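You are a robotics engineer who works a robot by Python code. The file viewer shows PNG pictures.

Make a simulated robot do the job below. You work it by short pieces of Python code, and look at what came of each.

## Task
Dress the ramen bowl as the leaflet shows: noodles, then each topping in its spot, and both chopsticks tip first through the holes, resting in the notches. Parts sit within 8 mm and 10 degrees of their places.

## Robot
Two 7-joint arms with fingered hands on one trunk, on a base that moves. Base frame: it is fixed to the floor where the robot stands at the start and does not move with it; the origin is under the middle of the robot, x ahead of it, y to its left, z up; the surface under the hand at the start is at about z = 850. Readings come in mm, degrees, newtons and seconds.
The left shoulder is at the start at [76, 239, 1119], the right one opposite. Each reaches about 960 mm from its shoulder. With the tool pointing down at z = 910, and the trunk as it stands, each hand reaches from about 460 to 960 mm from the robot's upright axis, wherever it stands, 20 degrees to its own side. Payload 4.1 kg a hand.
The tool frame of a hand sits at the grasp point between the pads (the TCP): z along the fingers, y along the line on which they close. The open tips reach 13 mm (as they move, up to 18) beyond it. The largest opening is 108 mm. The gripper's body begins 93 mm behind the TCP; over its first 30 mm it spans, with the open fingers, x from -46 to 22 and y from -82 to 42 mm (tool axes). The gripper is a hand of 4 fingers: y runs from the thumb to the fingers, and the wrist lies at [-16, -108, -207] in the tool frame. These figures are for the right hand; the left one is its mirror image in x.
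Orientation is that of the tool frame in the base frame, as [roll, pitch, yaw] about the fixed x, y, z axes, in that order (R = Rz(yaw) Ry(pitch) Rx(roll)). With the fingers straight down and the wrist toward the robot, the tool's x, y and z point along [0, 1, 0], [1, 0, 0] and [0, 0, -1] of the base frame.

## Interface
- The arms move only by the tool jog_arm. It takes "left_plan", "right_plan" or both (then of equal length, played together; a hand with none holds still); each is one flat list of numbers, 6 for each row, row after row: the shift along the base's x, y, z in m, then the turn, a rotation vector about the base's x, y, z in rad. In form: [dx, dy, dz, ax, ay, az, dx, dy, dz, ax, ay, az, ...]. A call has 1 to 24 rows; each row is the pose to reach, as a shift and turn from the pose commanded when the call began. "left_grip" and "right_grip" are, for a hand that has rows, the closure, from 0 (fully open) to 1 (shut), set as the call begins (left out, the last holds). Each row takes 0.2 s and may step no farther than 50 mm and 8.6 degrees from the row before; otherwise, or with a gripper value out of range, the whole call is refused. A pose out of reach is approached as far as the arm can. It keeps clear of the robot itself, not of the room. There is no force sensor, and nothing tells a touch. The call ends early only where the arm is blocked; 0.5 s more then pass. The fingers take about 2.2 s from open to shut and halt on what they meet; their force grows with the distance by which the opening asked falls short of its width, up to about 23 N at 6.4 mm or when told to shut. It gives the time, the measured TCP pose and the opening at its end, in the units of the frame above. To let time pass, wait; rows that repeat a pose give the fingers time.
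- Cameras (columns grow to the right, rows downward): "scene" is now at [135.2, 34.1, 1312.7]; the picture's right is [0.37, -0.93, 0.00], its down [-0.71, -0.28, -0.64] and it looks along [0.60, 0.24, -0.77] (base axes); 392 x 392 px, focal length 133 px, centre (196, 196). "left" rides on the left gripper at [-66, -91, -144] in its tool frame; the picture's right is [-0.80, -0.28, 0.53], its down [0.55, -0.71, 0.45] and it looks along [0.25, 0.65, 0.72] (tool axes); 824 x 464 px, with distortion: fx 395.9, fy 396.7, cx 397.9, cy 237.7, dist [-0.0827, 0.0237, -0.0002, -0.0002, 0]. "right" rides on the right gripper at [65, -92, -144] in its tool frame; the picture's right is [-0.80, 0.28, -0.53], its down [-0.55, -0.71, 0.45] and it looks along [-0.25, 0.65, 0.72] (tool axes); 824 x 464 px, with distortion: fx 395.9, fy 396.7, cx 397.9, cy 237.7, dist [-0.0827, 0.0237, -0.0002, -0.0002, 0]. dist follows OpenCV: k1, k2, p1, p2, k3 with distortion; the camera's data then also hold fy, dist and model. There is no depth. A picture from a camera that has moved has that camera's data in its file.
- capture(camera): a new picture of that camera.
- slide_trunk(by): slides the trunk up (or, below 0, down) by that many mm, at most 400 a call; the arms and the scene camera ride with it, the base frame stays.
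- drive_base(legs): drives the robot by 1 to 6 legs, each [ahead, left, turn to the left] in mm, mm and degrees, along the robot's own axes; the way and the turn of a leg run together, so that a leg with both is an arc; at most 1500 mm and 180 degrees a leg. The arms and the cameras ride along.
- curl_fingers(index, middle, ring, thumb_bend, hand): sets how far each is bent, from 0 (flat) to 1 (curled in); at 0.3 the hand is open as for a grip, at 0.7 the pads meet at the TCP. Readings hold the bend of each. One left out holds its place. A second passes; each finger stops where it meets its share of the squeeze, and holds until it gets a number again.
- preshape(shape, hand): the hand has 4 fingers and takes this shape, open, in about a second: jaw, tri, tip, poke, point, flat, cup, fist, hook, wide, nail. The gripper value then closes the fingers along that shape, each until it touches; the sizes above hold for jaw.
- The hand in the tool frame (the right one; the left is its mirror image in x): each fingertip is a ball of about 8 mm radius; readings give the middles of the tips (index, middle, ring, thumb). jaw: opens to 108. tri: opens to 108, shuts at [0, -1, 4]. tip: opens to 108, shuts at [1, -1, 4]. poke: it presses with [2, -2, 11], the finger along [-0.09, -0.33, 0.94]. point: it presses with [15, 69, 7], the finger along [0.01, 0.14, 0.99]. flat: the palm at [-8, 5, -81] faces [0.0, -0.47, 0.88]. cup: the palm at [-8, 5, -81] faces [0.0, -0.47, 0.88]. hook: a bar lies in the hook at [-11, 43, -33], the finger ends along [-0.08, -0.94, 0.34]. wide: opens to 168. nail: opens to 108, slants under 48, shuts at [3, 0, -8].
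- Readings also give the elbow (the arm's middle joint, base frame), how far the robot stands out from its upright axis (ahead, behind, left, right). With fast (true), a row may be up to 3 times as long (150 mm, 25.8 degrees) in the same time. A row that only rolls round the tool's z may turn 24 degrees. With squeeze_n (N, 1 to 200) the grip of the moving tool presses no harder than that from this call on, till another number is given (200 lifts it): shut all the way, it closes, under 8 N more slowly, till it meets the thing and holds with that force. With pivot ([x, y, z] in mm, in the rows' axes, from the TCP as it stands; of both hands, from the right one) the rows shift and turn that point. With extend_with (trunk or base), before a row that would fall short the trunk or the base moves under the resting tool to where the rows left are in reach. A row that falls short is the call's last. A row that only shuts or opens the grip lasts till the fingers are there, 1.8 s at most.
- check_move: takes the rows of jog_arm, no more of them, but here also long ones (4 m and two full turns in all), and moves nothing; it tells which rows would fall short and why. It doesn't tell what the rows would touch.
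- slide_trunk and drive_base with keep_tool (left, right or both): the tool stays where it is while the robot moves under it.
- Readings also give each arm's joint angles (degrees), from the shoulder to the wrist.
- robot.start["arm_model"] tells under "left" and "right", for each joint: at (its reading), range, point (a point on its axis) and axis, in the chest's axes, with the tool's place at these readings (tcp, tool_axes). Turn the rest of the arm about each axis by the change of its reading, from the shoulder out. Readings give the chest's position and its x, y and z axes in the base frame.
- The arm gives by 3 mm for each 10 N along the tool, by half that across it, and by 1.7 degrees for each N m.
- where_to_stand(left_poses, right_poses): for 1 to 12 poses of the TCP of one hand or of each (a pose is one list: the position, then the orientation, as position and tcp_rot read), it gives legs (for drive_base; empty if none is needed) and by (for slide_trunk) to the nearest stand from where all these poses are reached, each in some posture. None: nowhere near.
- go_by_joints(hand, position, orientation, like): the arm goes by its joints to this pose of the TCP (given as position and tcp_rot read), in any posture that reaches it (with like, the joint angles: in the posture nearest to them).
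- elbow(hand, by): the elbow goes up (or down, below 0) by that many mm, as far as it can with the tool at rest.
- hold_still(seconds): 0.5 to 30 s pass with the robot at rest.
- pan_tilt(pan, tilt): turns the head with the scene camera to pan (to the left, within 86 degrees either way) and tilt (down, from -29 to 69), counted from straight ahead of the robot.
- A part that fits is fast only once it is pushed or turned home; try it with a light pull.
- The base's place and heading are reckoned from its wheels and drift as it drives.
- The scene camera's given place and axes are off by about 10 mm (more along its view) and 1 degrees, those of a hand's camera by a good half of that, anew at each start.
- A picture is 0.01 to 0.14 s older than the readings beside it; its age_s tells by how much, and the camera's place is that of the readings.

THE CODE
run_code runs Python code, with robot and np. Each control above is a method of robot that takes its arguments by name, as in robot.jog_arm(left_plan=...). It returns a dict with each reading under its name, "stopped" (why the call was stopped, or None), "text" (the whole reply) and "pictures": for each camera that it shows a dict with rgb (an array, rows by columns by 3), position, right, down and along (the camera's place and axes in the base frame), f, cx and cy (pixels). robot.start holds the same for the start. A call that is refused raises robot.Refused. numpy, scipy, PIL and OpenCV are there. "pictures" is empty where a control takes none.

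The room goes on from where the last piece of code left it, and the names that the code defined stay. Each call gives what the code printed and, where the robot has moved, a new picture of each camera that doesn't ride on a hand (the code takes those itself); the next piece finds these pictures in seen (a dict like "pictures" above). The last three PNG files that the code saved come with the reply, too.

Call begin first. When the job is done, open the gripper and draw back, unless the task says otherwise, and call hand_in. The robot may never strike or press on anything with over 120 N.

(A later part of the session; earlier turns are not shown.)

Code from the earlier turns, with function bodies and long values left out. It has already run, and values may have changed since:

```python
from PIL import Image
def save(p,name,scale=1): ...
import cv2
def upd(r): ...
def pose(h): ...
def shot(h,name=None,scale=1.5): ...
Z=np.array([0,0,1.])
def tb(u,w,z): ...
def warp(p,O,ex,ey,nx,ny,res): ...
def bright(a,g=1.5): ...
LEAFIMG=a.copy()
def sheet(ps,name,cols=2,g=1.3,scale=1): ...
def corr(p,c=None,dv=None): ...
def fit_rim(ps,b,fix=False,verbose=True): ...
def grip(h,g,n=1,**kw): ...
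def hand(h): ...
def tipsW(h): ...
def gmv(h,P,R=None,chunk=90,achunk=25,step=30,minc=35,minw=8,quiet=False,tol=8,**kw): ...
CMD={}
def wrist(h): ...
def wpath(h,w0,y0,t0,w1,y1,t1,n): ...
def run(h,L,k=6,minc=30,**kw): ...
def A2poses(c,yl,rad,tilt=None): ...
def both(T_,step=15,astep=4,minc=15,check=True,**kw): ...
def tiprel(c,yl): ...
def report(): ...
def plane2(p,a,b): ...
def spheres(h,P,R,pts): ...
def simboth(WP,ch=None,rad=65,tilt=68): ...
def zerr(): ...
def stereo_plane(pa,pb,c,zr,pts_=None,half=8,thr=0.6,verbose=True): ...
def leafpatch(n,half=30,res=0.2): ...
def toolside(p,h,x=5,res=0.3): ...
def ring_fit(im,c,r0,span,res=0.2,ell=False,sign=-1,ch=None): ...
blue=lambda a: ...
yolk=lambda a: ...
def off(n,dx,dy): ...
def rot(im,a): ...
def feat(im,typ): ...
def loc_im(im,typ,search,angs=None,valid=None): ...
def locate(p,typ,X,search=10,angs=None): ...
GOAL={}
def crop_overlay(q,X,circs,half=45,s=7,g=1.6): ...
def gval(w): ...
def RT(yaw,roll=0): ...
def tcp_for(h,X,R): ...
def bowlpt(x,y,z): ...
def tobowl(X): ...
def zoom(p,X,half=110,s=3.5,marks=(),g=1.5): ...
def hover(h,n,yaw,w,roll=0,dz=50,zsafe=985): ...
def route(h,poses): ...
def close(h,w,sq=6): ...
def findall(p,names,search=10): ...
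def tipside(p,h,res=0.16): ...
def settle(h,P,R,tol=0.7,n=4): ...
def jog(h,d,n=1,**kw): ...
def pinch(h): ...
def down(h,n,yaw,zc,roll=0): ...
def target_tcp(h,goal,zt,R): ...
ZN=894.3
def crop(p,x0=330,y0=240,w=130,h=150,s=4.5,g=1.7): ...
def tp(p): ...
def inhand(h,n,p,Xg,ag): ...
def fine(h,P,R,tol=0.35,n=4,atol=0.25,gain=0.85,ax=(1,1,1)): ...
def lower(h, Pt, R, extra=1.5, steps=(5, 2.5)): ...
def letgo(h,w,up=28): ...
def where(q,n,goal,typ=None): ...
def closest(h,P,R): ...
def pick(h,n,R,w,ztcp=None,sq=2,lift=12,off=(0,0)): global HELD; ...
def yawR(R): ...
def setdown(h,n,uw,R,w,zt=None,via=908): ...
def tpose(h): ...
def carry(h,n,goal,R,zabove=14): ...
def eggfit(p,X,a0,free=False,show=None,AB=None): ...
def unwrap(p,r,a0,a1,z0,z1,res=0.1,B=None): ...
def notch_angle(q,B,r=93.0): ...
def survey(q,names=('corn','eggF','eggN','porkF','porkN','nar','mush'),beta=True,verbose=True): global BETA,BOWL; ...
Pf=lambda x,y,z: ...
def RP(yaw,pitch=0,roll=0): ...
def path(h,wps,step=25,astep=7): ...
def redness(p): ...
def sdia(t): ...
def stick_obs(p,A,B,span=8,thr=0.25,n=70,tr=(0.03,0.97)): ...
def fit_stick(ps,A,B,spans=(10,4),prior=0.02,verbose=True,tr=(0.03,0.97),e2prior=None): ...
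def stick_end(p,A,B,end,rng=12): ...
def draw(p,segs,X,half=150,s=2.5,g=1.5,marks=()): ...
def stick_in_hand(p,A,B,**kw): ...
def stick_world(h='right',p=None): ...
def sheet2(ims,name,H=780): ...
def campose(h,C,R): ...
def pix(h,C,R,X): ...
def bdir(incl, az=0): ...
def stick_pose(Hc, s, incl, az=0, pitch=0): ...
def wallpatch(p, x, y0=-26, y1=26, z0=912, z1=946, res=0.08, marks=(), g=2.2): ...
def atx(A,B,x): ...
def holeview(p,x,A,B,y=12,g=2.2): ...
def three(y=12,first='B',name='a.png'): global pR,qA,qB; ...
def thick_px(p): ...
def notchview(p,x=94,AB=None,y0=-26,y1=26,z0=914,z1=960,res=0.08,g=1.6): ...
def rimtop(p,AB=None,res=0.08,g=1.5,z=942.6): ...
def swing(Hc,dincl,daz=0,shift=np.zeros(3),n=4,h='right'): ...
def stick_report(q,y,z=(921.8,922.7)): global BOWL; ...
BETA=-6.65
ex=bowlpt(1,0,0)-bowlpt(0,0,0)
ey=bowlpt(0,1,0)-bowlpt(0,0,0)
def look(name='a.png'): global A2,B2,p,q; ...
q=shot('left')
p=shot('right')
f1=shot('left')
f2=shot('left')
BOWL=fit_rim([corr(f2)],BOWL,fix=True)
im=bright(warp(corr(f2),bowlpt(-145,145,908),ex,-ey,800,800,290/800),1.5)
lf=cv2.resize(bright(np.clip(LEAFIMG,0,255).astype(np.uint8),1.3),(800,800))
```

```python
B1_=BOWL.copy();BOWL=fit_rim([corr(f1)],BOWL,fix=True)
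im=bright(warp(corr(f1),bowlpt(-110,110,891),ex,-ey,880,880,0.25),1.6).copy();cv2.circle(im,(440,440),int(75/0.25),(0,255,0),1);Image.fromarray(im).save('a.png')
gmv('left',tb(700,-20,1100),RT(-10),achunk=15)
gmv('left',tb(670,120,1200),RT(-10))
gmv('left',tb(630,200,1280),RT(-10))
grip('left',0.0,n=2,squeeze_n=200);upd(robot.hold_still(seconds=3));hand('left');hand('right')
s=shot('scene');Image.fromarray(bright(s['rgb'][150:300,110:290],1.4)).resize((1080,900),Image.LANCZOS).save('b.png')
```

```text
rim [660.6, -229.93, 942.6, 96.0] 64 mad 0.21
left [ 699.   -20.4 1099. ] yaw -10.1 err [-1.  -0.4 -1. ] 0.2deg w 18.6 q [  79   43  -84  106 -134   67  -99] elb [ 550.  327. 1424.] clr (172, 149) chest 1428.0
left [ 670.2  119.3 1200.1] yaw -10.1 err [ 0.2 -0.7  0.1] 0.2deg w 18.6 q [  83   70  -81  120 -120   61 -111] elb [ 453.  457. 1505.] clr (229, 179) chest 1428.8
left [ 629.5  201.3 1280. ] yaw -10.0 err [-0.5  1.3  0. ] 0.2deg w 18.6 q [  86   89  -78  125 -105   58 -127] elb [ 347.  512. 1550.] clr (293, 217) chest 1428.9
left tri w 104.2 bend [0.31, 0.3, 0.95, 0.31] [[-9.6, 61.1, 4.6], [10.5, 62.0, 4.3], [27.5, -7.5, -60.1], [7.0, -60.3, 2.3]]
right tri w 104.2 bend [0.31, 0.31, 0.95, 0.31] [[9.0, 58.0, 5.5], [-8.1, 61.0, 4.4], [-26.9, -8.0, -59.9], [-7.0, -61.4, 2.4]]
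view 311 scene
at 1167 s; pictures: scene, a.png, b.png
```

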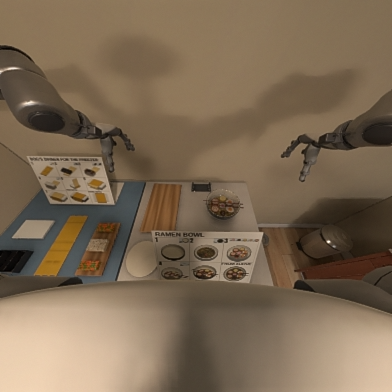

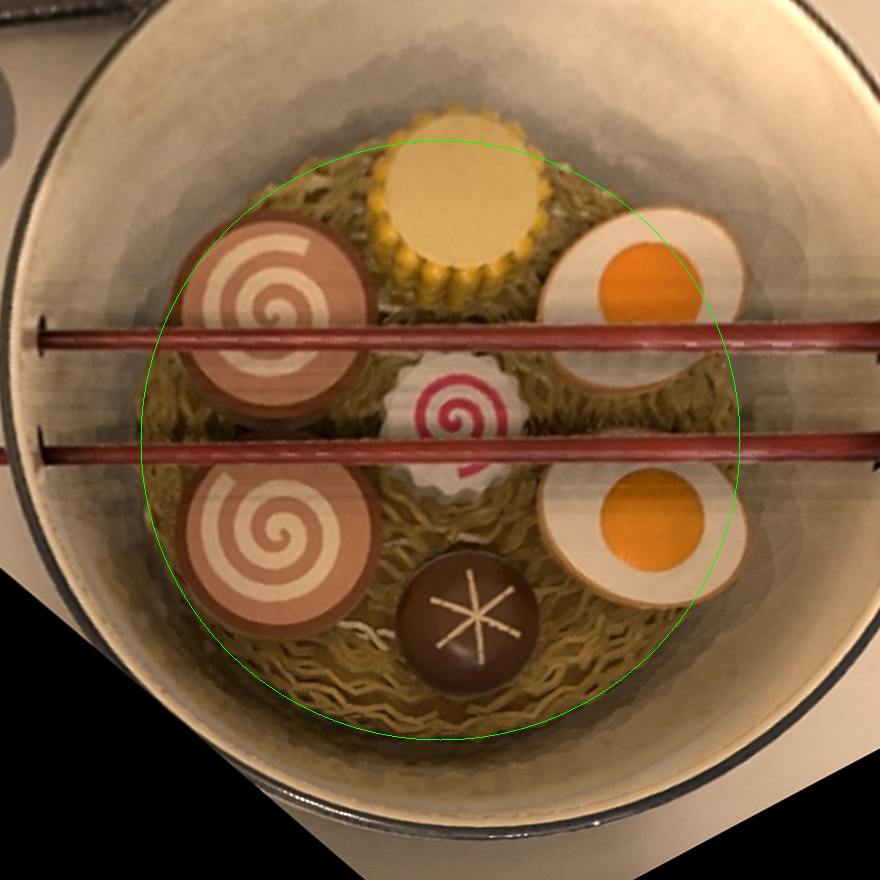

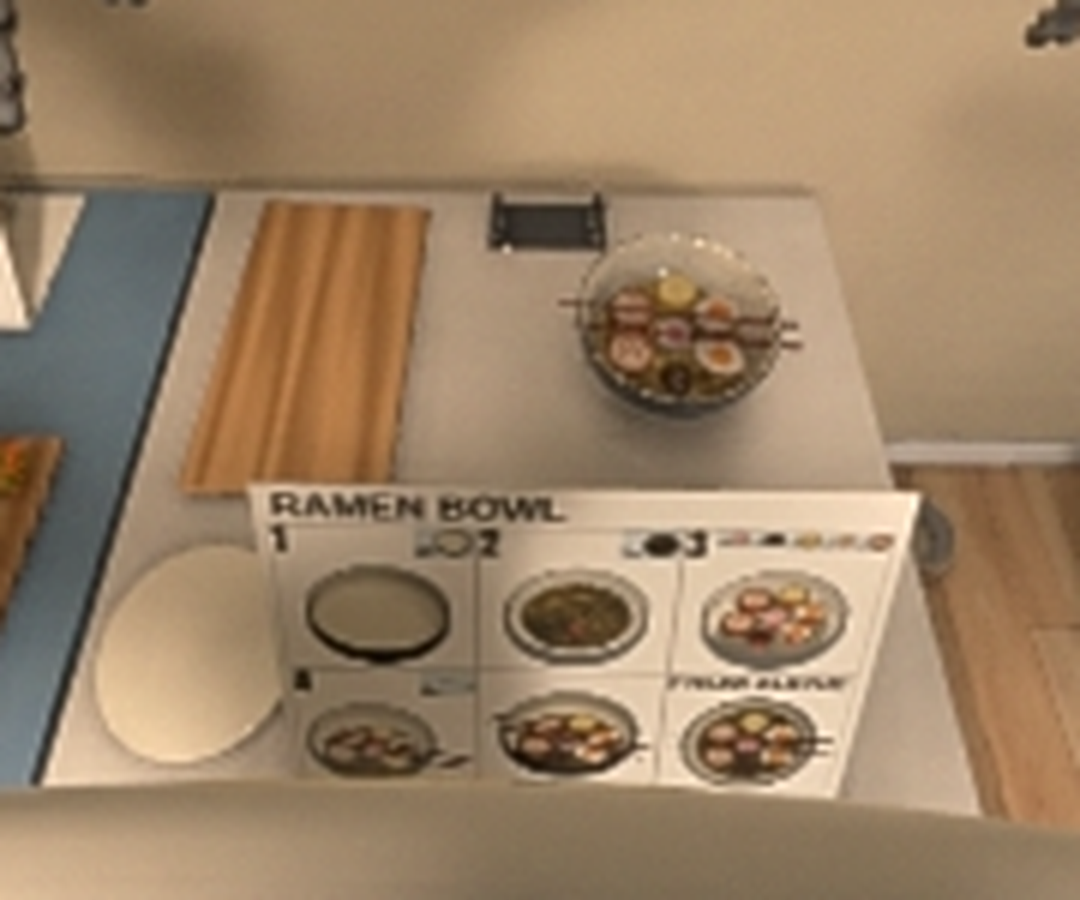

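Request:
hand_in()

```text
Handed in.
```

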